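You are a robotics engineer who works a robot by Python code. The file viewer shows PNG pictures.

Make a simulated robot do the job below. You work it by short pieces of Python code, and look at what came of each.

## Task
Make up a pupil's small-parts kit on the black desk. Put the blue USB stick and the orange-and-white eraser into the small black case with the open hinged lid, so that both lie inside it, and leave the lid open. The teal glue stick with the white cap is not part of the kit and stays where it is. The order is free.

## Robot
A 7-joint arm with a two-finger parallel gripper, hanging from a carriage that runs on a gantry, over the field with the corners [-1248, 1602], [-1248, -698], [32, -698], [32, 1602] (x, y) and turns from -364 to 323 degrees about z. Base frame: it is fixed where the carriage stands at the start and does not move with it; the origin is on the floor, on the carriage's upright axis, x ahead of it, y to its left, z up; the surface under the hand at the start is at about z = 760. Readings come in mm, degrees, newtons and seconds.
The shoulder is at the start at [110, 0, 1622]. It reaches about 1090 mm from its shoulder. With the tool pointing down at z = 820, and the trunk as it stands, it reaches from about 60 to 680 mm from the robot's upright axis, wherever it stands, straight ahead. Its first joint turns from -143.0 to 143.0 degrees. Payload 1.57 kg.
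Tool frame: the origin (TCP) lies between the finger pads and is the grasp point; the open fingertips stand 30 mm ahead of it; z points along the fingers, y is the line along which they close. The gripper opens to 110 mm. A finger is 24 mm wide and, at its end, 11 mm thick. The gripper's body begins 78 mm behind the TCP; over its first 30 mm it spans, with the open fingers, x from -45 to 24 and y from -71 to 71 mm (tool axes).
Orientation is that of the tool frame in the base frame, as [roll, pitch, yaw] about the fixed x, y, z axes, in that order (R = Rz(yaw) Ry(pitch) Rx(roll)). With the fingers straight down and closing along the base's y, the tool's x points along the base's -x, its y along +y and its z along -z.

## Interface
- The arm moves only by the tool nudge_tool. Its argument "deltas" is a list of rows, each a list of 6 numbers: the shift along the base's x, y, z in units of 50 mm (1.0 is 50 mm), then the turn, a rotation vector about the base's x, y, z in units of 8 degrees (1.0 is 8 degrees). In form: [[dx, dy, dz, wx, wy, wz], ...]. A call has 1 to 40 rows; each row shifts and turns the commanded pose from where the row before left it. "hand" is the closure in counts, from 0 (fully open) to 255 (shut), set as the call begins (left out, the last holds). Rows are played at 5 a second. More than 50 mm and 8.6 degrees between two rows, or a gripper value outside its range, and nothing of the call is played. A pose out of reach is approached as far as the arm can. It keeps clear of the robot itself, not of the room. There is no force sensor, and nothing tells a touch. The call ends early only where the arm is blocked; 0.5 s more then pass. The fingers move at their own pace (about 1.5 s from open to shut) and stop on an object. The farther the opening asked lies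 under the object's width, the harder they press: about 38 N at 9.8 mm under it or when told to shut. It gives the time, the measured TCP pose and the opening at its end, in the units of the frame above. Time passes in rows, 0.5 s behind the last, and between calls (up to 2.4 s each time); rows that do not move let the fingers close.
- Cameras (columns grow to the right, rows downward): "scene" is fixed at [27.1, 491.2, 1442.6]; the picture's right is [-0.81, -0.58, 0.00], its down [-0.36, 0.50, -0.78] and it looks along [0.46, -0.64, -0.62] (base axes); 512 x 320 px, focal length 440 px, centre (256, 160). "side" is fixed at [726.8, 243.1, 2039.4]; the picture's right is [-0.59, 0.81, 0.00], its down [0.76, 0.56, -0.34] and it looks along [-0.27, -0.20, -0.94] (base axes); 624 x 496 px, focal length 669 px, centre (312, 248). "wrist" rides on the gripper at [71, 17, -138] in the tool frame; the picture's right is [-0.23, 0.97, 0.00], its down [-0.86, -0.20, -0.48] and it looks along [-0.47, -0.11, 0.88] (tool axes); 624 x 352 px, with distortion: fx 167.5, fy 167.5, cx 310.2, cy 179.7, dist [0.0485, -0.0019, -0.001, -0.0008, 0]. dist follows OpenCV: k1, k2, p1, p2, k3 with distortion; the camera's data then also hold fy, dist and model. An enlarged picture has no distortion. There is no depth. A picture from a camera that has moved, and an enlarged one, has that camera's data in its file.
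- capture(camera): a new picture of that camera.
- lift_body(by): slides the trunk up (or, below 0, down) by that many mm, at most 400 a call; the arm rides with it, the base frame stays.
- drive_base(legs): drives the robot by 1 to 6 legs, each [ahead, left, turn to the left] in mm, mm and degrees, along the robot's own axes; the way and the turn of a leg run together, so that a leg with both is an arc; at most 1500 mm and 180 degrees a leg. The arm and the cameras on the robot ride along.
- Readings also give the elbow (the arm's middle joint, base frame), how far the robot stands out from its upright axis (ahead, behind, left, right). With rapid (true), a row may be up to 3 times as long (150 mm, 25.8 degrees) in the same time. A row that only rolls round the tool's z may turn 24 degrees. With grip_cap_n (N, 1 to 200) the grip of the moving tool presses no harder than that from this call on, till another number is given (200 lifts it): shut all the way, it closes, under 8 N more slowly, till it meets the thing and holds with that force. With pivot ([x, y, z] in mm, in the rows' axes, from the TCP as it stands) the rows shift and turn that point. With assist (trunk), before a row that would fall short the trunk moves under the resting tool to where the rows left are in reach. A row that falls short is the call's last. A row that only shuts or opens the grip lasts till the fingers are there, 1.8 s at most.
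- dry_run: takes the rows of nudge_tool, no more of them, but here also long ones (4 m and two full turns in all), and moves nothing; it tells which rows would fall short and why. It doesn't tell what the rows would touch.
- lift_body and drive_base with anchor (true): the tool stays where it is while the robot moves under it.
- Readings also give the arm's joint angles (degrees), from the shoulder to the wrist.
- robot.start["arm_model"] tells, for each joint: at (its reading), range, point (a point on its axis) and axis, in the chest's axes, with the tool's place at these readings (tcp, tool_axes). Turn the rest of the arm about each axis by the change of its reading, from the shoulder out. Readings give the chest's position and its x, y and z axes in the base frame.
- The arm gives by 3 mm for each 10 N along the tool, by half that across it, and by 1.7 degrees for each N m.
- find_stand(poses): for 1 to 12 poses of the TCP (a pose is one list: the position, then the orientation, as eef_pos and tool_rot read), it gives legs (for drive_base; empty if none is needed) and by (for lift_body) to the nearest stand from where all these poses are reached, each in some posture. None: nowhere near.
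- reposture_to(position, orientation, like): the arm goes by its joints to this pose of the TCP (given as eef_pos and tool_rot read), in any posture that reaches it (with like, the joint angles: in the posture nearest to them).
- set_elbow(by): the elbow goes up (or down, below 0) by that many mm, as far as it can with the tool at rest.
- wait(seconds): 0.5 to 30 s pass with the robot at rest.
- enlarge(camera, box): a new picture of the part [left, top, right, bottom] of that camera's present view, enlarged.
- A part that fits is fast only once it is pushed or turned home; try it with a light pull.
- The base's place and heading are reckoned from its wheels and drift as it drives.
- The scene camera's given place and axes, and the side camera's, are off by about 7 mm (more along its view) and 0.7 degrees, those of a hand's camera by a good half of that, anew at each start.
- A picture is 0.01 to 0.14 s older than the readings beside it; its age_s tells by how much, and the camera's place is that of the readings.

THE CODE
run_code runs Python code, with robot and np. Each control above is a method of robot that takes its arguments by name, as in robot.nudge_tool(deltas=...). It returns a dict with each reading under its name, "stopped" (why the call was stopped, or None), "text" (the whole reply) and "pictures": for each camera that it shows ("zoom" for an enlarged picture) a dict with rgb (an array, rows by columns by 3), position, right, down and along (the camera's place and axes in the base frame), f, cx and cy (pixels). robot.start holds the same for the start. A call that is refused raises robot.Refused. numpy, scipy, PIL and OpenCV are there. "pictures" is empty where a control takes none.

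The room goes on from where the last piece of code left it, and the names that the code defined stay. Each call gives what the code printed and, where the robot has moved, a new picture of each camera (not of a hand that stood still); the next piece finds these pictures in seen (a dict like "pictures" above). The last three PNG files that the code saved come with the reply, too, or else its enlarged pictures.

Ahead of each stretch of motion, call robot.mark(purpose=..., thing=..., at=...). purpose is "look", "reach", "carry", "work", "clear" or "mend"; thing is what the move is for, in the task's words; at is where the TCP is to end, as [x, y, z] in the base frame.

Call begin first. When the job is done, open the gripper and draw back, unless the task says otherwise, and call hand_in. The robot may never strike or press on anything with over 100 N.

Request:
begin()

```text
The code runs in /workdir/runs/start0.
time: 0.0
eef_pos: [504.0, -210.9, 994.1]
tool_rot: [-180.0, 0.1, 180.0]
grip_width: 109.8
joint angles: [14.8, 5.8, 25.7, 27.1, 57.8, -39.3, 1.3]
elbow: [288.9, -214.7, 1227.9]
trunk travel left (down, up): [-475.0, 120.0]
robot x, y, heading: [-1.9, 0.0, 0.2]
stands out: [558.0, 140.0, 100.0, 290.0]
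chest position: [-0.3, -0.1, 1536.5]
chest axes: [[1.0, 0.0, 0.0], [0.0, 1.0, 0.0], [0.0, 0.0, 1.0]]
at 0 s; pictures: scene, wrist, side
```

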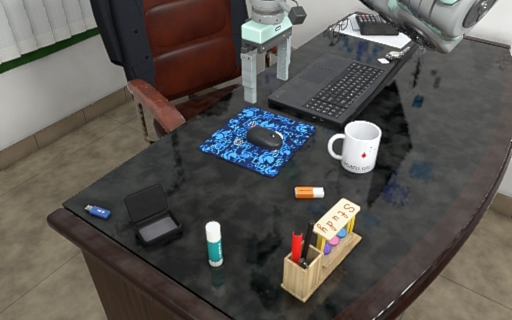

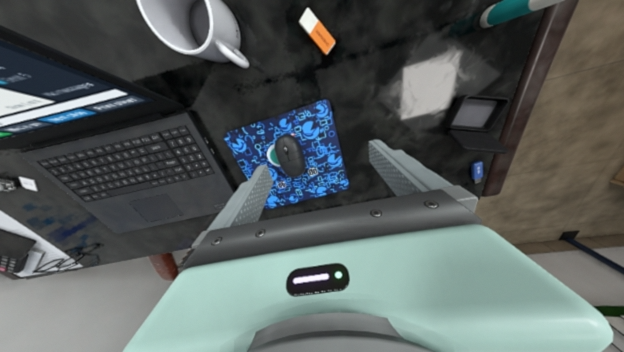

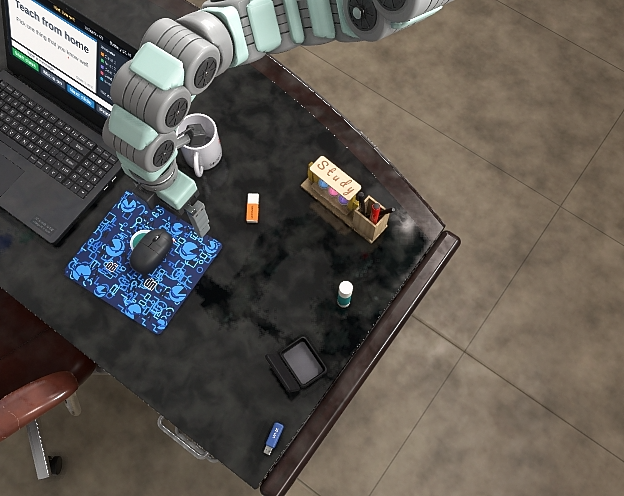

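```python
from PIL import Image
print(robot.start.keys())
print(robot.start['arm_model'])
print(robot.start['text'])
for k,p in robot.start['pictures'].items():
    print(k,{a:b for a,b in p.items() if a!='rgb'})
Z={}
def zoom(cam,box,name):
    r=robot.enlarge(camera=cam,box=box)
    p=r['pictures']['zoom']; Z[name]=p
    Image.fromarray(p['rgb']).save(name+'.png')
    print(name,p['rgb'].shape,{a:b for a,b in p.items() if a!='rgb'})
    return p
zoom('side',[240,320,360,470],'s_case')
zoom('scene',[70,170,200,260],'c_case')
zoom('side',[200,170,304,250],'s_er')
```

```text
dict_keys(['stopped', 'text', 'time', 'eef_pos', 'tool_rot', 'grip_width', 'joint angles', 'elbow', 'trunk travel left (down, up)', 'robot x, y, heading', 'stands out', 'chest position', 'chest axes', 'pictures', 'arm_model'])
{'at': [14.82, 5.8, 25.74, 27.05, 57.75, -39.34, 1.27], 'range': [[-141.0, 141.0], [-24.0, 37.0], [-36.0, 36.0], [-17.0, 37.0], [-164.0, 164.0], [-39.0, 39.0], [-172.0, 172.0]], 'point': [[110.0, 0.0, 85.0], [129.0, -5.0, -128.6], [157.6, -41.9, -246.8], [289.6, -215.5, -304.8], [347.1, -214.2, -274.1], [504.4, -210.7, -309.6], [504.4, -210.7, -369.6]], 'axis': [[0.0, 0.0, -1.0], [-0.7672, -2.9002, 0.0], [-1.8451, 0.4881, -0.5979], [-1.5416, -2.1691, 2.9864], [0.8826, 0.0196, 0.4698], [0.0665, -2.9993, -0.0001], [-0.0001, 0.0, -1.0]], 'slides': [False, False, False, False, False, False, False], 'tcp': [504.3, -210.7, -542.6], 'tool_axes': [[-1.0, 0.0, 0.0001], [0.0, 1.0, 0.0], [-0.0001, 0.0, -1.0]]}
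time: 0.0
eef_pos: [504.0, -210.9, 994.1]
tool_rot: [-180.0, 0.1, 180.0]
grip_width: 109.8
joint angles: [14.8, 5.8, 25.7, 27.1, 57.8, -39.3, 1.3]
elbow: [288.9, -214.7, 1227.9]
trunk travel left (down, up): [-475.0, 120.0]
robot x, y, heading: [-1.9, 0.0, 0.2]
stands out: [558.0, 140.0, 100.0, 290.0]
chest position: [-0.3, -0.1, 1536.5]
chest axes: [[1.0, 0.0, 0.0], [0.0, 1.0, 0.0], [0.0, 0.0, 1.0]]
scene {'position': array([  27.1,  491.2, 1442.6]), 'right': array([-0.813 , -0.5823,  0.    ]), 'down': array([-0.3615,  0.5046, -0.784 ]), 'along': array([ 0.4566, -0.6374, -0.6207]), 'f': 439.6, 'cx': 256.0, 'cy': 160.0, 'age_s': 0.022}
wrist {'position': array([ 432. , -193.8, 1133.4]), 'right': array([0.2282, 0.9736, 0.    ]), 'down': array([ 0.8547, -0.2004,  0.4789]), 'along': array([ 0.4662, -0.1093, -0.8778]), 'f': 167.5, 'cx': 310.2, 'cy': 179.7, 'fy': 167.5, 'dist': array([ 0.0485, -0.0019, -0.001 , -0.0008,  0.    ]), 'model': 'radial', 'age_s': 0.048}
side {'position': array([ 726.8,  243.1, 2039.4]), 'right': array([-0.5916,  0.8062,  0.    ]), 'down': array([ 0.7594,  0.5573, -0.3358]), 'along': array([-0.2707, -0.1987, -0.9419]), 'f': 668.9, 'cx': 312.0, 'cy': 248.0, 'age_s': 0.017}
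s_case (496, 624, 3) {'position': array([ 726.8,  243.1, 2039.4]), 'right': array([-0.5916,  0.8062,  0.    ]), 'down': array([ 0.7594,  0.5573, -0.3358]), 'along': array([-0.2707, -0.1987, -0.9419]), 'f': 2211.7, 'cx': 351.7, 'cy': -238.1, 'age_s': 0.017}
c_case (320, 512, 3) {'position': array([  27.1,  491.2, 1442.6]), 'right': array([-0.813 , -0.5823,  0.    ]), 'down': array([-0.3615,  0.5046, -0.784 ]), 'along': array([ 0.4566, -0.6374, -0.6207]), 'f': 1563.0, 'cx': 686.2, 'cy': -35.6, 'age_s': 0.022}
s_er (496, 624, 3) {'position': array([ 726.8,  243.1, 2039.4]), 'right': array([-0.5916,  0.8062,  0.    ]), 'down': array([ 0.7594,  0.5573, -0.3358]), 'along': array([-0.2707, -0.1987, -0.9419]), 'f': 4013.2, 'cx': 672.0, 'cy': 476.0, 'age_s': 0.017}
at 0 s; pictures: s_case.png, c_case.png, s_er.png
```

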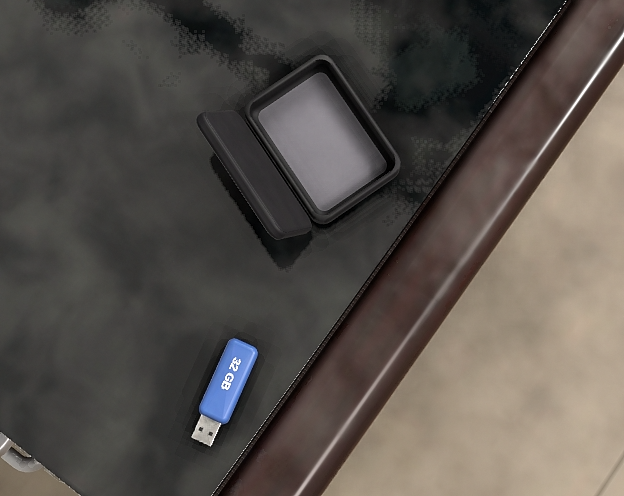

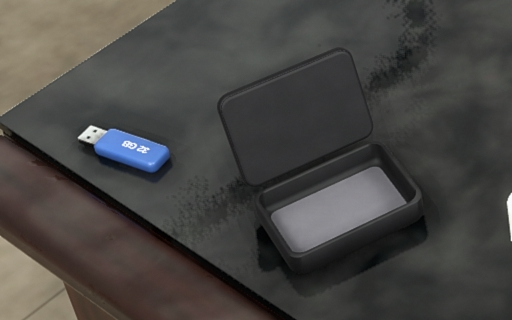

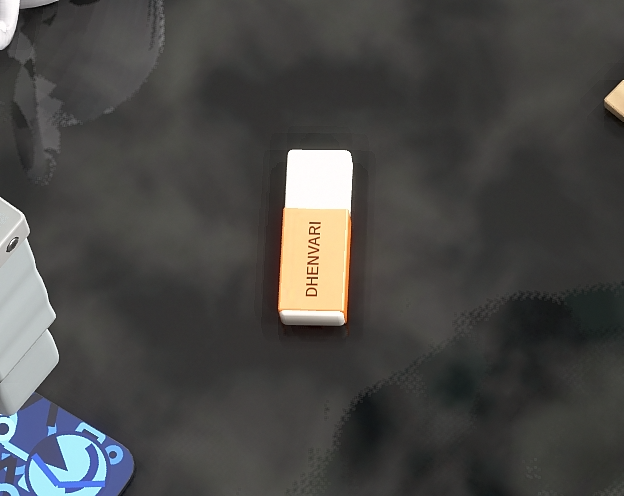

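```python
zoom('side',[256,320,340,403],'s_case2')
zoom('scene',[110,180,196,252],'c_case2')
zoom('scene',[270,165,355,218],'c_er')
```

```text
s_case2 (496, 624, 3) {'position': array([ 726.8,  243.1, 2039.4]), 'right': array([-0.5916,  0.8062,  0.    ]), 'down': array([ 0.7594,  0.5573, -0.3358]), 'along': array([-0.2707, -0.1987, -0.9419]), 'f': 3997.1, 'cx': 395.7, 'cy': -430.3, 'age_s': 0.017}
c_case2 (320, 512, 3) {'position': array([  27.1,  491.2, 1442.6]), 'right': array([-0.813 , -0.5823,  0.    ]), 'down': array([-0.3615,  0.5046, -0.784 ]), 'along': array([ 0.4566, -0.6374, -0.6207]), 'f': 1953.8, 'cx': 713.8, 'cy': -88.9, 'age_s': 0.022}
c_er (320, 512, 3) {'position': array([  27.1,  491.2, 1442.6]), 'right': array([-0.813 , -0.5823,  0.    ]), 'down': array([-0.3615,  0.5046, -0.784 ]), 'along': array([ 0.4566, -0.6374, -0.6207]), 'f': 2647.9, 'cx': -84.3, 'cy': -29.7, 'age_s': 0.022}
at 0 s; pictures: s_case2.png, c_case2.png, c_er.png
```

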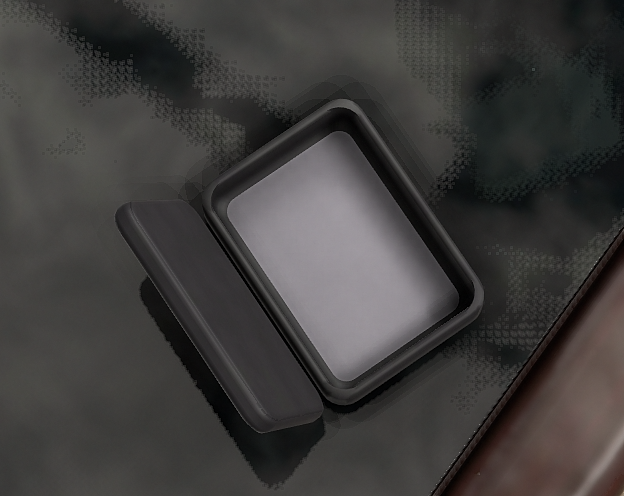

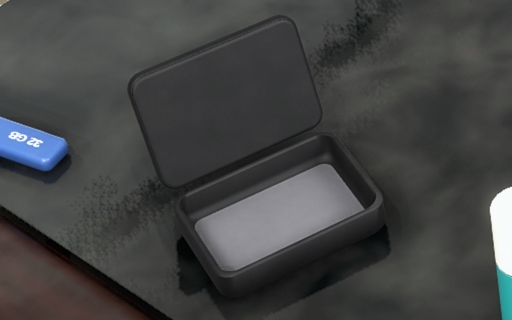

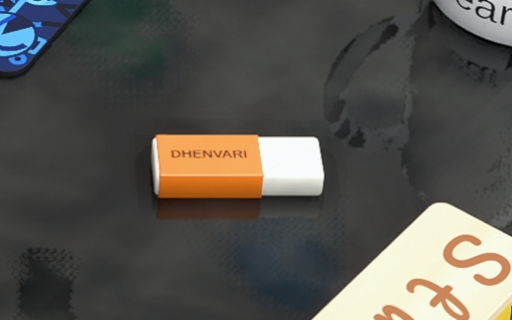

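```python
zoom('side',[222,398,326,480],'s_usb')
zoom('scene',[55,185,140,238],'c_usb')
zoom('wrist',[420,70,540,200],'w_0')
```

```text
s_usb (496, 624, 3) {'position': array([ 726.8,  243.1, 2039.4]), 'right': array([-0.5916,  0.8062,  0.    ]), 'down': array([ 0.7594,  0.5573, -0.3358]), 'along': array([-0.2707, -0.1987, -0.9419]), 'f': 4013.2, 'cx': 540.0, 'cy': -898.0, 'age_s': 0.017}
c_usb (320, 512, 3) {'position': array([  27.1,  491.2, 1442.6]), 'right': array([-0.813 , -0.5823,  0.    ]), 'down': array([-0.3615,  0.5046, -0.784 ]), 'along': array([ 0.4566, -0.6374, -0.6207]), 'f': 2647.9, 'cx': 1210.7, 'cy': -150.2, 'age_s': 0.022}
w_0 (350, 624, 3) {'position': array([ 432. , -193.8, 1133.4]), 'right': array([0.2282, 0.9736, 0.    ]), 'down': array([ 0.8547, -0.2004,  0.4789]), 'along': array([ 0.4662, -0.1093, -0.8778]), 'f': 467.0, 'cx': -134.8, 'cy': 294.3, 'age_s': 0.048}
at 0 s; pictures: s_usb.png, c_usb.png, w_0.png
```

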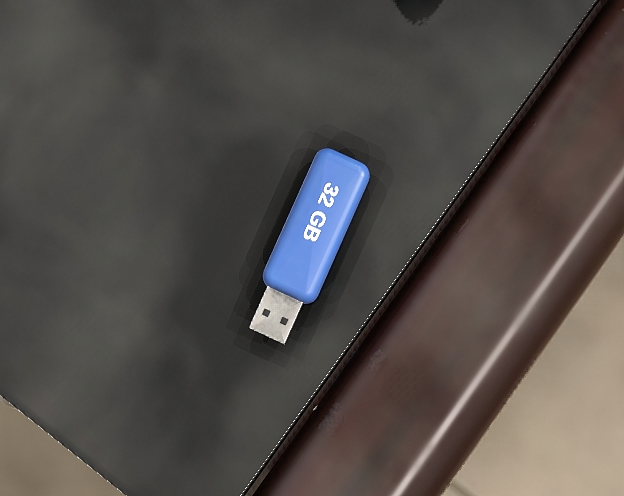

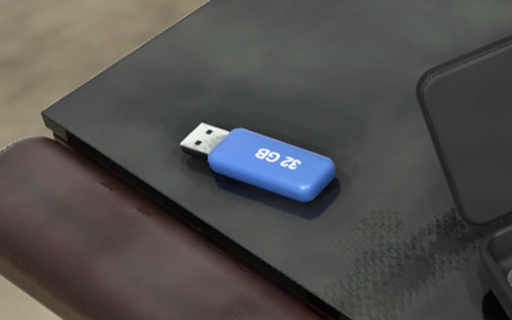

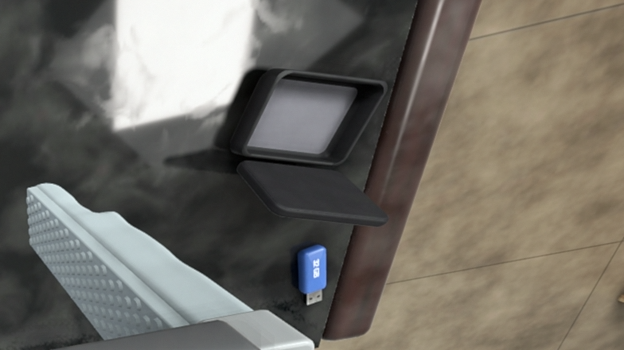

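```python
import cv2
from scipy.spatial.transform import Rotation as Rot
def ray(p,u,v):
    if 'dist' in p and p.get('dist') is not None:
        K=np.array([[p['f'],0,p['cx']],[0,p.get('fy',p['f']),p['cy']],[0,0,1]])
        x,y=cv2.undistortPoints(np.array([[[u,v]]],float),K,np.array(p['dist']))[0,0]
    else:
        x=(u-p['cx'])/p['f'];y=(v-p['cy'])/p['f']
    d=np.array(p['along'])+x*np.array(p['right'])+y*np.array(p['down'])
    return np.array(p['position'],float),d/np.linalg.norm(d)
def onz(p,u,v,z):
    o,d=ray(p,u,v);return o+d*(z-o[2])/d[2]
def tri(obs):
    A=np.zeros((3,3));b=np.zeros(3);rs=[]
    for p,u,v in obs:
        o,d=ray(p,u,v);M=np.eye(3)-np.outer(d,d);A+=M;b+=M@o;rs.append((o,M))
    X=np.linalg.solve(A,b)
    return X.round(1),[round(float(np.linalg.norm(M@(X-o))),1) for o,M in rs]
def proj(p,X):
    d=np.array(X)-p['position'];z=d@p['along']
    x=d@p['right']/z;y=d@p['down']/z
    if p.get('dist') is not None:
        k1,k2,p1,p2,k3=p['dist'];r2=x*x+y*y;k=1+k1*r2+k2*r2*r2+k3*r2**3
        x,y=x*k+2*p1*x*y+p2*(r2+2*x*x),y*k+p1*(r2+2*y*y)+2*p2*x*y
    return np.array([p['cx']+p['f']*x,p['cy']+p['f']*y])
np.set_printoptions(suppress=True,precision=1,linewidth=150)
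print('usb text',tri([(Z['s_usb'],321,212),(Z['c_usb'],278,158),(Z['w_0'],316,268)]), tri([(Z['s_usb'],321,212),(Z['c_usb'],278,158)]))
print('usb plug hole',tri([(Z['s_usb'],275,317),(Z['c_usb'],204,137),(Z['w_0'],314,298)]),tri([(Z['s_usb'],275,317),(Z['c_usb'],204,137)]))
print('er text',tri([(Z['s_er'],313,259),(Z['c_er'],209,154)]))
print('er sleeve corners',tri([(Z['s_er'],284,209),(Z['c_er'],259,135)]),tri([(Z['s_er'],349,210),(Z['c_er'],262,174)]),tri([(Z['s_er'],279,310),(Z['c_er'],157,135)]),tri([(Z['s_er'],345,311),(Z['c_er'],159,174)]))
print('er end',tri([(Z['s_er'],288,151),(Z['c_er'],317,138)]),tri([(Z['s_er'],351,151),(Z['c_er'],323,173)]))
print('case rim')
for a,b in [((342,100),(384,201)),((483,303),(225,279)),((338,401),(177,199)),((205,201),(326,132))]:
    print(tri([(Z['s_case2'],*a),(Z['c_case2'],*b)]))
print('lid top')
for a,b in [((120,207),(288,17)),((262,429),(130,80))]:
    print(tri([(Z['s_case2'],*a),(Z['c_case2'],*b)]))
print('floor')
for a,b in [((227,208),(329,164)),((342,382),(195,222))]:
    print(tri([(Z['s_case2'],*a),(Z['c_case2'],*b)]))
zoom('wrist',[270,0,360,70],'w_er')
zoom('wrist',[430,80,520,190],'w_case')
zoom('side',[130,140,234,250],'s_grip')
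```

```text
usb text (array([688.7, 138.3, 772.4]), [4.9, 1.5, 4.0]) (array([692.4, 135.3, 766.5]), [1.2, 1.2])
usb plug hole (array([721.6, 145.5, 769.9]), [4.8, 1.6, 3.8]) (array([725.2, 142.6, 764.1]), [1.3, 1.3])
er text (array([ 369.1, -172.8,  768.1]), [2.1, 2.1])
er sleeve corners (array([ 359.7, -193.1,  767.5]), [2.7, 2.7]) (array([ 347.3, -174.2,  768.5]), [2.3, 2.3]) (array([ 390.8, -170.7,  767.9]), [2.1, 2.1]) (array([ 378.1, -151.8,  768.9]), [1.9, 1.9])
er end (array([ 341.4, -205.7,  766.4]), [2.6, 2.6]) (array([ 329.1, -187.4,  768.6]), [2.7, 2.7])
case rim
(array([518.6,  68.8, 772. ]), [0.0, 0.0])
(array([544.6, 143.8, 770.7]), [0.5, 0.5])
(array([596.4, 125. , 773.8]), [0.0, 0.0])
(array([570.9,  53.3, 774.2]), [0.1, 0.1])
lid top
(array([595.1,  43. , 829. ]), [1.2, 1.2])
(array([622.3, 117. , 829.3]), [0.3, 0.3])
floor
(array([566.7,  58.2, 758.9]), [0.0, 0.0])
(array([589.8, 121.9, 760.1]), [0.8, 0.8])
w_er (350, 624, 3) {'position': array([ 432. , -193.8, 1133.4]), 'right': array([0.2, 1. , 0. ]), 'down': array([ 0.9, -0.2,  0.5]), 'along': array([ 0.5, -0.1, -0.9]), 'f': 917.4, 'cx': 286.0, 'cy': 936.2, 'age_s': 0.048}
w_case (350, 624, 3) {'position': array([ 432. , -193.8, 1133.4]), 'right': array([0.2, 1. , 0. ]), 'down': array([ 0.9, -0.2,  0.5]), 'along': array([ 0.5, -0.1, -0.9]), 'f': 553.0, 'cx': -205.3, 'cy': 316.5, 'age_s': 0.048}
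s_grip (496, 624, 3) {'position': array([ 726.8,  243.1, 2039.4]), 'right': array([-0.6,  0.8,  0. ]), 'down': array([ 0.8,  0.6, -0.3]), 'along': array([-0.3, -0.2, -0.9]), 'f': 3016.0, 'cx': 898.2, 'cy': 487.0, 'age_s': 0.017}
at 0 s; pictures: w_er.png, w_case.png, s_grip.png
```

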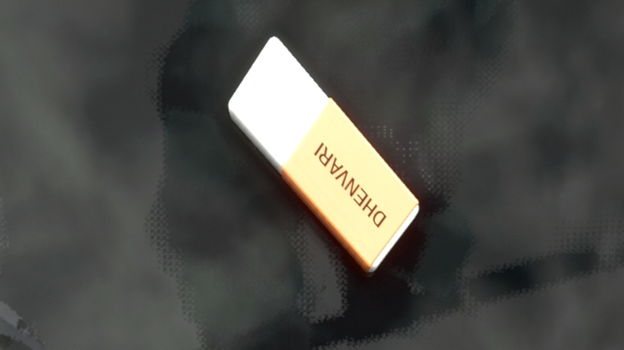

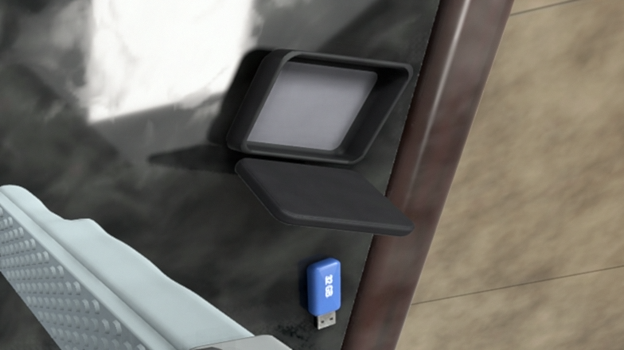

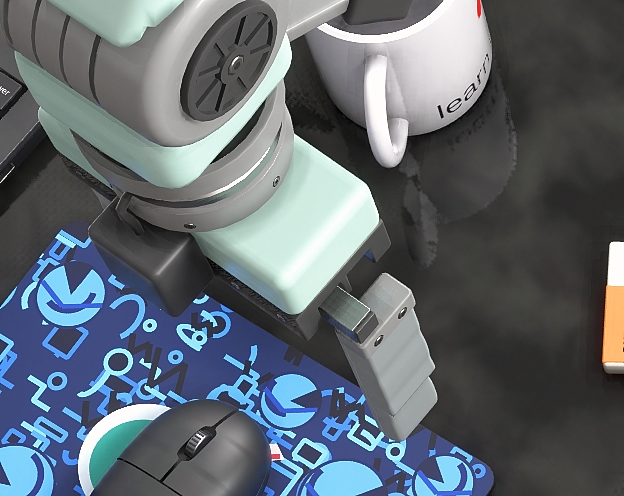

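```python
zoom('scene',[225,45,310,110],'c_grip')
zoom('side',[160,190,243,256],'s_grip2')
zoom('wrist',[190,110,480,270],'w_grip')
T0=np.array(robot.start['eef_pos'])
for n in ['c_grip','s_grip2','w_grip']:
    im=Z[n]['rgb'].copy()
    S=2
    im=cv2.resize(im,None,fx=S,fy=S,interpolation=cv2.INTER_CUBIC)
    for sy in (-1,1):
        pts=[proj(Z[n],T0+np.array([a,sy*b,-30]))*S for a,b in [(-12,54.9),(12,54.9),(12,65.9),(-12,65.9)]]
        cv2.polylines(im,[np.array(pts).round().astype(np.int32)],True,(255,0,0),1)
        print(n,sy,(np.array(pts)/S).tolist())
    Image.fromarray(im).save(n+'_o.png')
```

```text
c_grip (320, 512, 3) {'position': array([  27.1,  491.2, 1442.6]), 'right': array([-0.8, -0.6,  0. ]), 'down': array([-0.4,  0.5, -0.8]), 'along': array([ 0.5, -0.6, -0.6]), 'f': 2164.2, 'cx': 199.4, 'cy': 566.2, 'age_s': 0.022}
s_grip2 (496, 624, 3) {'position': array([ 726.8,  243.1, 2039.4]), 'right': array([-0.6,  0.8,  0. ]), 'down': array([ 0.8,  0.6, -0.3]), 'along': array([-0.3, -0.2, -0.9]), 'f': 5026.6, 'cx': 1142.4, 'cy': 435.9, 'age_s': 0.017}
w_grip (350, 624, 3) {'position': array([ 432. , -193.8, 1133.4]), 'right': array([0.2, 1. , 0. ]), 'down': array([ 0.9, -0.2,  0.5]), 'along': array([ 0.5, -0.1, -0.9]), 'f': 370.7, 'cx': 261.3, 'cy': 152.7, 'age_s': 0.048}
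c_grip -1 [[336.5184310583303, 184.54907413725005], [292.90782535708445, 169.99476082781217], [305.98690447686545, 160.84936379083126], [349.43486963160234, 175.20116936149128]]
c_grip 1 [[196.8194515345609, 285.6522343041043], [151.57790752339548, 268.8180954032676], [136.24154096929175, 279.54187495666326], [181.64612149008687, 296.633500044059]]
s_grip2 -1 [[-16.03006705727489, 5.465008551224912], [-83.40435419407277, 81.31113616343231], [-119.11686024724531, 55.70618689634631], [-51.67072621715852, -19.858402990359252]]
s_grip2 1 [[347.1174179539678, 263.4886655205661], [280.51704496158936, 342.2334290071148], [317.7384259010058, 368.9202027996241], [384.25535601749414, 289.8759241054779]]
w_grip -1 [[147.93706651998448, 121.81662344701745], [164.79768929913496, 162.4502569285501], [145.2186353636764, 166.54206243982543], [127.28724088020266, 126.41817007355124]]
w_grip 1 [[369.84124890404286, 72.36814578549388], [374.2836355319733, 118.67001340116133], [396.78924122923615, 113.96659097175204], [393.7860958938906, 67.03234625812479]]
at 0 s; pictures: c_grip_o.png, s_grip2_o.png, w_grip_o.png
```

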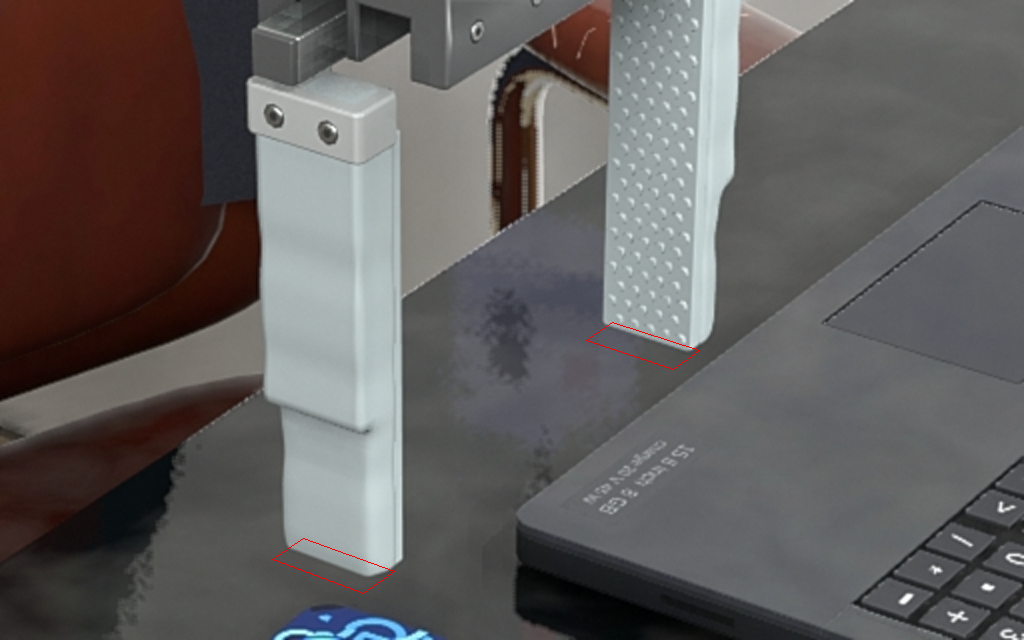

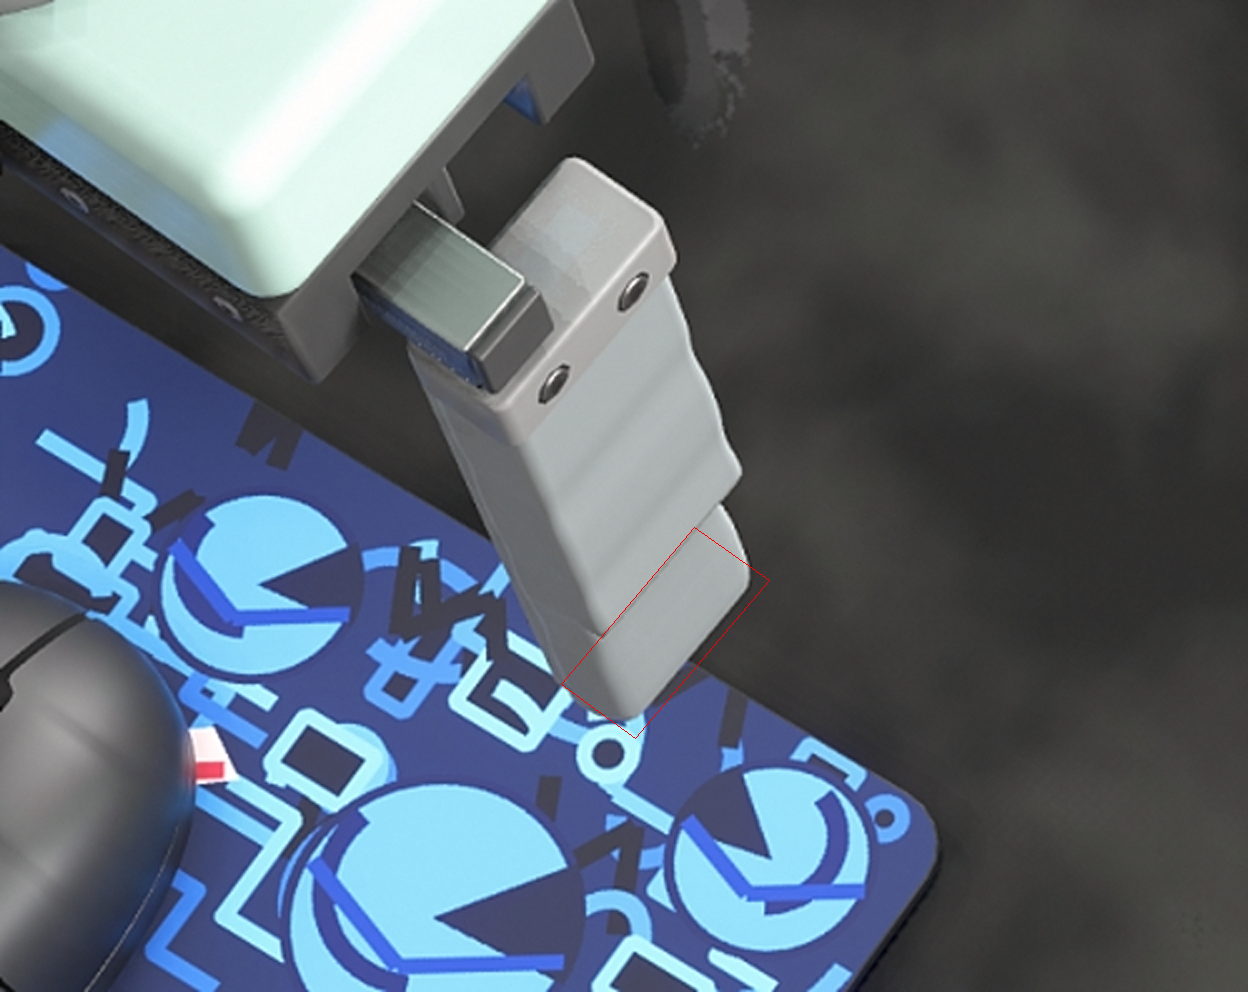

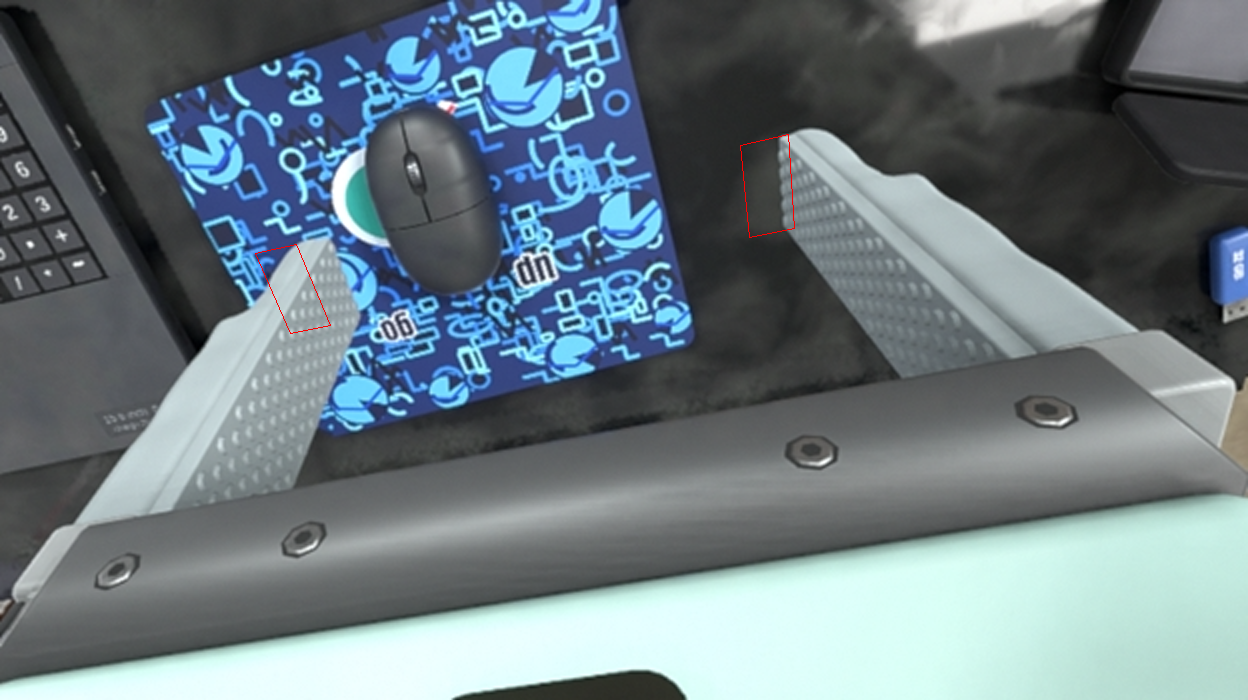

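```python
import io,contextlib
def zq(cam,box,name):
    r=robot.enlarge(camera=cam,box=box)
    Z[name]=r['pictures']['zoom']; return Z[name]
zq('scene',[192,100,325,183],'c_pad')
zq('side',[55,185,240,340],'s_pad')
zq('wrist',[215,92,360,215],'w_pad')
def rect(p,x0,x1,y0,y1,z,res=0.4):
    xs=np.arange(x0,x1,res);ys=np.arange(y0,y1,res)
    X,Y=np.meshgrid(xs,ys,indexing='ij')  # rows = x, cols = y
    P=np.stack([X,Y,np.full_like(X,z)],-1).reshape(-1,3)
    d=P-p['position'];zz=d@p['along']
    u=p['cx']+p['f']*(d@p['right'])/zz;v=p['cy']+p['f']*(d@p['down'])/zz
    return cv2.remap(p['rgb'],(u-0.5).reshape(X.shape).astype(np.float32),(v-0.5).reshape(X.shape).astype(np.float32),cv2.INTER_CUBIC)
ims=[rect(Z[n],400,700,-420,-130,760,0.6) for n in ['c_pad','s_pad','w_pad']]
Image.fromarray(np.hstack(ims)).save('r.png')
```

```text
at 0 s; pictures: r.png
```

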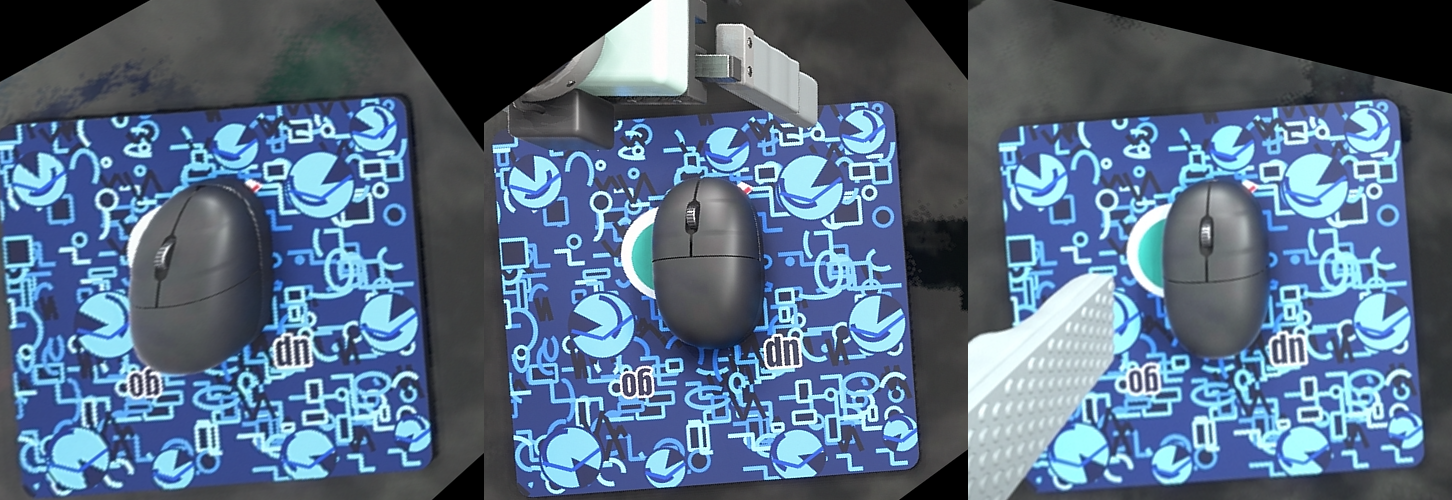

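```python
from scipy.optimize import least_squares
def Rt(rpy): return Rot.from_euler('xyz',rpy,degrees=True).as_matrix()
for n,p in Z.items():
    p['cam']={'c':'scene','s':'side','w':'wrist'}[n[0]]
def corr(p,off):
    o=off[p['cam']]
    B=np.stack([p['right'],p['down'],p['along']],1)
    U,_,Vt=np.linalg.svd(B);B=U@Vt
    B2=B@Rot.from_rotvec(np.radians(o[3:])).as_matrix()
    q=dict(p);q['position']=p['position']+B@o[:3];q['right'],q['down'],q['along']=B2.T
    return q
def padmatch(names,x0,x1,y0,y1,z,res,half=22,srch=36,step=45,thr=0.75,off=None):
    ps=[Z[n] if off is None else corr(Z[n],off) for n in names]
    g=[cv2.cvtColor(rect(p,x0,x1,y0,y1,z,res),cv2.COLOR_RGB2GRAY).astype(np.float32) for p in ps]
    out=[]
    H,W=g[0].shape
    for i in range(half+srch,H-half-srch,step):
        for j in range(half+srch,W-half-srch,step):
            t=g[0][i-half:i+half+1,j-half:j+half+1]
            if t.std()<25: continue
            obs=[(names[0],*proj(ps[0],[x0+i*res,y0+j*res,z]))];sh=[]
            for k in range(1,len(names)):
                m=cv2.matchTemplate(g[k][i-half-srch:i+half+srch+1,j-half-srch:j+half+srch+1],t,cv2.TM_CCOEFF_NORMED)
                a,b=np.unravel_index(m.argmax(),m.shape)
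                if m[a,b]<thr or a in(0,2*srch) or b in (0,2*srch): continue
                da=0.5*(m[a-1,b]-m[a+1,b])/(m[a-1,b]-2*m[a,b]+m[a+1,b]);db=0.5*(m[a,b-1]-m[a,b+1])/(m[a,b-1]-2*m[a,b]+m[a,b+1])
                obs.append((names[k],*proj(ps[k],[x0+(i+a+da-srch)*res,y0+(j+b+db-srch)*res,z])))
                sh.append(((a+da-srch)*res,(b+db-srch)*res))
            if len(obs)==len(names): out.append((obs,np.array([x0+i*res,y0+j*res,z]),np.array(sh)))
    return out
pm=padmatch(['s_pad','c_pad','w_pad'],430,730,-450,-120,760,0.6,step=35,thr=0.8)
for o,X,s in pm: print(X,s.ravel())
```

```text
[ 464.8 -205.2  760. ] [-2.1 -3.4 -1.  12.3]
[ 464.8 -184.2  760. ] [-2.2 -3.1 -0.9 12.5]
[ 485.8 -415.2  760. ] [-1.8 -7.7 -1.  13.3]
[ 485.8 -394.2  760. ] [-1.9 -7.4 -1.1 13.2]
[ 485.8 -331.2  760. ] [-1.9 -5.9 -1.  12.9]
[ 485.8 -310.2  760. ] [-1.9 -5.4 -1.  12.7]
[ 485.8 -289.2  760. ] [-1.9 -5.1 -1.1 12.6]
[ 485.8 -268.2  760. ] [-1.8 -4.6 -1.  12.7]
[ 485.8 -247.2  760. ] [-1.9 -4.2 -1.  12.5]
[ 485.8 -226.2  760. ] [-1.9 -3.7 -1.  12.4]
[ 485.8 -205.2  760. ] [-1.9 -3.4 -1.  12.3]
[ 485.8 -184.2  760. ] [-1.9 -2.9 -1.  12.5]
[ 485.8 -163.2  760. ] [-1.7 -2.7 -1.  12.5]
[ 506.8 -415.2  760. ] [-1.6 -7.4 -1.1 13.5]
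[ 506.8 -394.2  760. ] [-1.6 -7.2 -1.2 13.4]
[ 506.8 -373.2  760. ] [-1.7 -6.6 -1.  13.3]
[ 506.8 -352.2  760. ] [-1.6 -6.2 -1.1 13.1]
[ 506.8 -331.2  760. ] [-1.6 -5.8 -1.  13. ]
[ 506.8 -268.2  760. ] [-1.6 -4.4 -1.  12.6]
[ 506.8 -247.2  760. ] [-1.6 -4.1 -1.  12.6]
[ 506.8 -226.2  760. ] [-1.6 -3.5 -1.1 12.7]
[ 506.8 -205.2  760. ] [-1.7 -3.2 -1.  12.5]
[ 506.8 -184.2  760. ] [-1.7 -2.9 -1.  12.5]
[ 527.8 -415.2  760. ] [-1.3 -7.3 -0.9 13.6]
[ 527.8 -394.2  760. ] [-1.3 -7.  -1.2 13.5]
[ 527.8 -373.2  760. ] [-1.3 -6.7 -1.2 13.4]
[ 527.8 -352.2  760. ] [-1.3 -6.1 -1.2 13.2]
[ 527.8 -331.2  760. ] [-1.4 -6.  -1.2 13. ]
[ 527.8 -247.2  760. ] [-1.4 -4.  -1.  12.5]
[ 527.8 -226.2  760. ] [-1.3 -3.6 -1.  12.5]
[ 527.8 -205.2  760. ] [-1.3 -3.2 -1.  12.5]
[ 527.8 -184.2  760. ] [-1.3 -3.  -1.  12.5]
[ 548.8 -394.2  760. ] [-1.  -6.9 -1.4 13.6]
[ 548.8 -373.2  760. ] [-0.9 -6.4 -1.4 13.4]
[ 548.8 -352.2  760. ] [-1.  -6.  -1.4 13.2]
[ 548.8 -331.2  760. ] [-1.3 -6.3 -1.4 13.1]
[ 548.8 -268.2  760. ] [ -7.1 -14.9  13.8  15.5]
[ 548.8 -247.2  760. ] [-1.  -4.  -1.2 12.7]
[ 548.8 -226.2  760. ] [-1.1 -3.5 -1.1 12.6]
[ 548.8 -205.2  760. ] [-1.1 -3.2 -1.1 12.6]
[ 548.8 -184.2  760. ] [-1.  -2.7 -1.2 12.6]
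[ 569.8 -415.2  760. ] [-0.7 -7.1 -1.6 13.8]
[ 569.8 -268.2  760. ] [-20.8 -14.6 -17.9  16.1]
[ 569.8 -247.2  760. ] [-0.8 -3.9 -1.3 12.7]
[ 569.8 -226.2  760. ] [-0.8 -3.5 -1.3 12.7]
[ 569.8 -205.2  760. ] [-0.8 -3.1 -1.2 12.6]
[ 569.8 -184.2  760. ] [-0.8 -2.8 -1.2 12.6]
[ 590.8 -247.2  760. ] [-0.6 -3.7 -1.4 12.8]
[ 590.8 -226.2  760. ] [-0.6 -3.5 -1.4 12.8]
[ 590.8 -205.2  760. ] [-0.6 -3.  -1.3 12.6]
[ 590.8 -184.2  760. ] [-0.7 -2.6 -1.3 12.6]
[ 590.8 -163.2  760. ] [-0.6 -2.3 -1.3 12.7]
[ 611.8 -268.2  760. ] [-0.3 -4.  -1.6 13. ]
[ 611.8 -247.2  760. ] [-0.4 -3.7 -1.6 12.9]
[ 611.8 -226.2  760. ] [-0.4 -3.4 -1.5 12.8]
[ 611.8 -205.2  760. ] [-0.4 -3.  -1.4 12.7]
[ 611.8 -184.2  760. ] [-0.4 -2.5 -1.4 12.6]
[ 611.8 -163.2  760. ] [-0.4 -2.2 -1.4 12.7]
[ 632.8 -331.2  760. ] [ 0.  -5.2 -1.9 13.5]
[ 632.8 -289.2  760. ] [-0.  -4.4 -1.8 13.2]
[ 632.8 -268.2  760. ] [-0.1 -4.  -1.8 13.1]
[ 632.8 -247.2  760. ] [-0.1 -3.8 -1.7 13. ]
[ 632.8 -226.2  760. ] [-0.1 -3.2 -1.6 12.9]
[ 632.8 -205.2  760. ] [-0.1 -2.9 -1.6 12.8]
[ 632.8 -184.2  760. ] [-0.2 -2.5 -1.5 12.7]
[ 632.8 -163.2  760. ] [-0.1 -2.1 -1.5 12.8]
[ 653.8 -352.2  760. ] [ 0.3 -5.6 -2.2 13.9]
[ 653.8 -331.2  760. ] [ 0.2 -5.1 -2.1 13.6]
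[ 653.8 -310.2  760. ] [ 0.1 -4.7 -2.  13.3]
[ 653.8 -289.2  760. ] [ 0.2 -4.3 -2.  13.3]
[ 653.8 -268.2  760. ] [ 0.1 -3.8 -1.9 13.1]
[ 653.8 -247.2  760. ] [ 0.1 -3.5 -1.9 13. ]
[ 653.8 -226.2  760. ] [ 0.1 -3.1 -1.8 12.9]
[ 653.8 -205.2  760. ] [ 0.  -2.8 -1.7 12.8]
[ 653.8 -184.2  760. ] [ 0.1 -2.4 -1.6 12.8]
[ 653.8 -163.2  760. ] [ 0.  -1.9 -1.6 12.8]
[ 674.8 -373.2  760. ] [ 0.5 -6.  -2.5 14.3]
[ 674.8 -352.2  760. ] [ 0.5 -5.4 -2.5 14. ]
[ 674.8 -331.2  760. ] [ 0.5 -5.  -2.4 13.7]
[ 674.8 -310.2  760. ] [ 0.5 -4.7 -2.4 13.5]
[ 674.8 -289.2  760. ] [ 0.4 -4.3 -2.2 13.4]
[ 674.8 -268.2  760. ] [ 0.5 -3.9 -2.  13.1]
[ 674.8 -247.2  760. ] [ 0.5 -3.5 -2.  13.1]
[ 674.8 -226.2  760. ] [ 0.5 -2.9 -1.9 13.1]
[ 674.8 -205.2  760. ] [ 0.3 -2.7 -1.9 12.9]
[ 674.8 -184.2  760. ] [ 0.2 -2.2 -1.8 12.8]
[ 674.8 -163.2  760. ] [ 0.2 -1.9 -1.6 12.9]
at 0 s; pictures: none, as the robot has not moved
```

```python
pm=[m for m in pm if abs(m[2][0,0])<3 and -8<m[2][0,1]<0 and abs(m[2][1,0])<3 and not(abs(m[1][0]-548.8)<1 and abs(m[1][1]+331.2)<1)]
# tracks: (obs, X0, group, sigma_mm)
tracks=[(o,X,'pad',0.25) for o,X,s in pm[::3]]
def add(obs,g=None,s=0.6):
    X,_=tri([(Z[n],u,v) for n,u,v in obs]);tracks.append((obs,X,g,s))
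add([('s_usb',321,212),('c_usb',278,158),('w_case',327,279)])
add([('s_usb',275,317),('c_usb',204,137),('w_case',326,320)])
add([('s_er',284,209),('c_er',259,135),('w_er',282,168)],'er')
add([('s_er',349,210),('c_er',262,174),('w_er',330,98)],'er')
add([('s_er',279,310),('c_er',157,135),('w_er',370,265)],'er')
add([('s_er',345,311),('c_er',159,174),('w_er',418,204)],'er')
add([('s_case2',227,208),('c_case2',329,164),('w_case',247,145)],'floor',1.0)
add([('s_case2',342,382),('c_case2',195,222),('w_case',338,151)],'floor',1.0)
# finger screws (on the +y finger), side and scene
add([('s_grip2',554/2,384/2),('c_grip',274/2,116/2)],'scr',0.3)
add([('s_grip2',633/2,291/2),('c_grip',328/2,132/2)],'scr',0.3)
known=[('w_grip',782/2,183/2,T0+[0,54.9,-30],0.7),('w_grip',346/2,278/2,T0+[0,-54.9,-30],0.7),
       ('c_grip',649/2,337/2,T0+[0,-54.9,-30],1.0),('c_grip',326/2,563/2,T0+[0,65.0,-30],1.5),('s_grip2',688/2,655/2,T0+[0,65.0,-30],1.5)]
cams=['scene','side','wrist']
def BA(tracks,known,extra=None,verbose=True):
    groups=sorted({t[2] for t in tracks if t[2]})
    x0=np.concatenate([np.zeros(18),[np.mean([t[1][2] for t in tracks if t[2]==g]) for g in groups]]+[t[1] for t in tracks])
    ng=len(groups)
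    names={o[0] for t in tracks for o in t[0]}|{k[0] for k in known}
    def res(x):
        off={c:x[6*i:6*i+6] for i,c in enumerate(cams)}
        C={n:corr(Z[n],off) for n in names}
        r=[off['scene']/[6,6,10,.6,.6,.6],off['side']/[6,6,10,.6,.6,.6],off['wrist']/[4,4,5,.4,.4,.4]]
        P=x[18+ng:].reshape(-1,3)
        for (obs,_,g,s),X in zip(tracks,P):
            for n,u,v in obs:
                c=C[n];r.append((proj(c,X)-[u,v])*((X-c['position'])@c['along'])/c['f']/s)
            if g: r.append([(X[2]-x[18+groups.index(g)])/0.2])
        for n,u,v,X,s in known:
            c=C[n];r.append((proj(c,X)-[u,v])*((X-c['position'])@c['along'])/c['f']/s)
        if extra: r.append(extra(P,off))
        return np.concatenate(r)
    s=least_squares(res,x0,loss='soft_l1',f_scale=2)
    x=s.x;off={c:x[6*i:6*i+6] for i,c in enumerate(cams)}
    cov=np.linalg.inv(s.jac.T@s.jac);sd=np.sqrt(np.diag(cov))
    if verbose:
        for c in cams: print(c,np.round(off[c],2).tolist())
        print({g:(round(x[18+i],1),round(sd[18+i],1)) for i,g in enumerate(groups)},'rms',np.sqrt(np.mean(s.fun**2)))
    return off,x[18+ng:].reshape(-1,3),sd[18+ng:].reshape(-1,3),s
off,P,sd,s=BA(tracks,known)
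for a,b in zip(P[-10:],sd[-10:]): print(a,b)
print(s.fun[-10:])
```

```text
scene [1.32, 0.2, 18.9, -0.01, -0.27, 0.16]
side [-1.21, 4.46, 5.92, 0.2, 0.08, -0.04]
wrist [-7.7, 0.83, -0.15, -0.4, -0.28, -0.09]
{'er': (np.float64(772.0), np.float64(1.9)), 'floor': (np.float64(766.2), np.float64(2.1)), 'pad': (np.float64(762.9), np.float64(1.9)), 'scr': (np.float64(1065.0), np.float64(1.0))} rms 0.6213279154373403
[689.7 134.2 768.5] [2.  2.3 2.1]
[722.7 141.4 767. ] [2.2 2.4 2. ]
[ 362.1 -188.4  772. ] [1.  0.9 1.9]
[ 349.7 -170.3  772.1] [1.1 0.9 1.9]
[ 392.5 -166.5  772. ] [0.9 0.8 1.9]
[ 380.4 -148.7  772. ] [1.  0.9 1.9]
[566.4  60.4 766.2] [1.6 1.9 2.1]
[588.6 121.6 766.2] [1.7 2.1 2.1]
[ 510.6 -138.7 1064.9] [0.8 0.9 1. ]
[ 497.7 -138.8 1065. ] [0.8 0.9 1. ]
[-0.5  0.4  0.5 -0.4 -0.6  0.   0.8 -0.2 -0.2 -0.6]
at 0 s; pictures: none, as the robot has not moved
```

```python
def rect2(p,c,ang,hw,hh,z,res):
    # picture: columns along direction ang (deg), rows along ang-90
    a=np.radians(ang);e1=np.array([np.cos(a),np.sin(a),0]);e2=np.array([np.sin(a),-np.cos(a),0])
    U,V=np.meshgrid(np.arange(-hw,hw+1e-6,res),np.arange(-hh,hh+1e-6,res))
    P=np.array([c[0],c[1],z])+U[...,None]*e1+V[...,None]*e2
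    d=P-p['position'];zz=d@p['along']
    x=(d@p['right'])/zz;y=(d@p['down'])/zz
    if p.get('dist') is not None:
        k1,k2,p1,p2,k3=p['dist'];r2=x*x+y*y;k=1+k1*r2+k2*r2*r2
        x,y=x*k+2*p1*x*y+p2*(r2+2*x*x),y*k+p1*(r2+2*y*y)+2*p2*x*y
    return cv2.remap(p['rgb'],(p['cx']+p['f']*x-0.5).astype(np.float32),(p['cy']+p['f']*y-0.5).astype(np.float32),cv2.INTER_CUBIC)
def grid(im,hw,hh,res,step=10,gam=1.0):
    im=(255*(im/255.)**gam).astype(np.uint8).copy();ov=im.copy()
    for u in range(-int(hw//step)*step,int(hw)+1,step):
        x=int(round((u+hw)/res));cv2.line(ov,(x,0),(x,im.shape[0]),(255,255,0) if u else (255,0,0),1);cv2.putText(im,str(u),(x+2,12),0,0.4,(255,255,0));cv2.putText(ov,str(u),(x+2,12),0,0.4,(255,255,0))
    for v in range(-int(hh//step)*step,int(hh)+1,step):
        y=int(round((v+hh)/res));cv2.line(ov,(0,y),(im.shape[1],y),(255,255,0) if v else (255,0,0),1);cv2.putText(im,str(v),(2,y-2),0,0.4,(255,255,0));cv2.putText(ov,str(v),(2,y-2),0,0.4,(255,255,0))
    return cv2.addWeighted(im,0.7,ov,0.3,0)
for a,b in [((342,100),(384,201)),((483,303),(225,279)),((338,401),(177,199)),((205,201),(326,132)),((120,207),(288,17)),((262,429),(130,80)),((227,208),(329,164)),((342,382),(195,222))]:
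    print(tri([(corr(Z['s_case2'],off),*a),(corr(Z['c_case2'],off),*b)]))
for n in ['s_case2','c_case2','w_case']:
    Image.fromarray(grid(rect2(corr(Z[n],off),(556,97),70.5,60,50,777,0.125),60,50,0.125,gam=0.55)).save('r_'+n+'.png')
```

```text
(array([518.2,  69.4, 776.5]), [0.4, 0.4])
(array([543.7, 143.2, 775.4]), [0.5, 0.5])
(array([595. , 124.4, 777.7]), [0.9, 0.9])
(array([569.9,  53.9, 778. ]), [0.5, 0.5])
(array([593.9,  43.3, 831. ]), [0.7, 0.7])
(array([620.7, 116.3, 831.6]), [0.8, 0.8])
(array([565.7,  58.7, 763.1]), [0.4, 0.4])
(array([588.5, 121.5, 764.5]), [0.1, 0.1])
at 0 s; pictures: r_s_case2.png, r_c_case2.png, r_w_case.png
```

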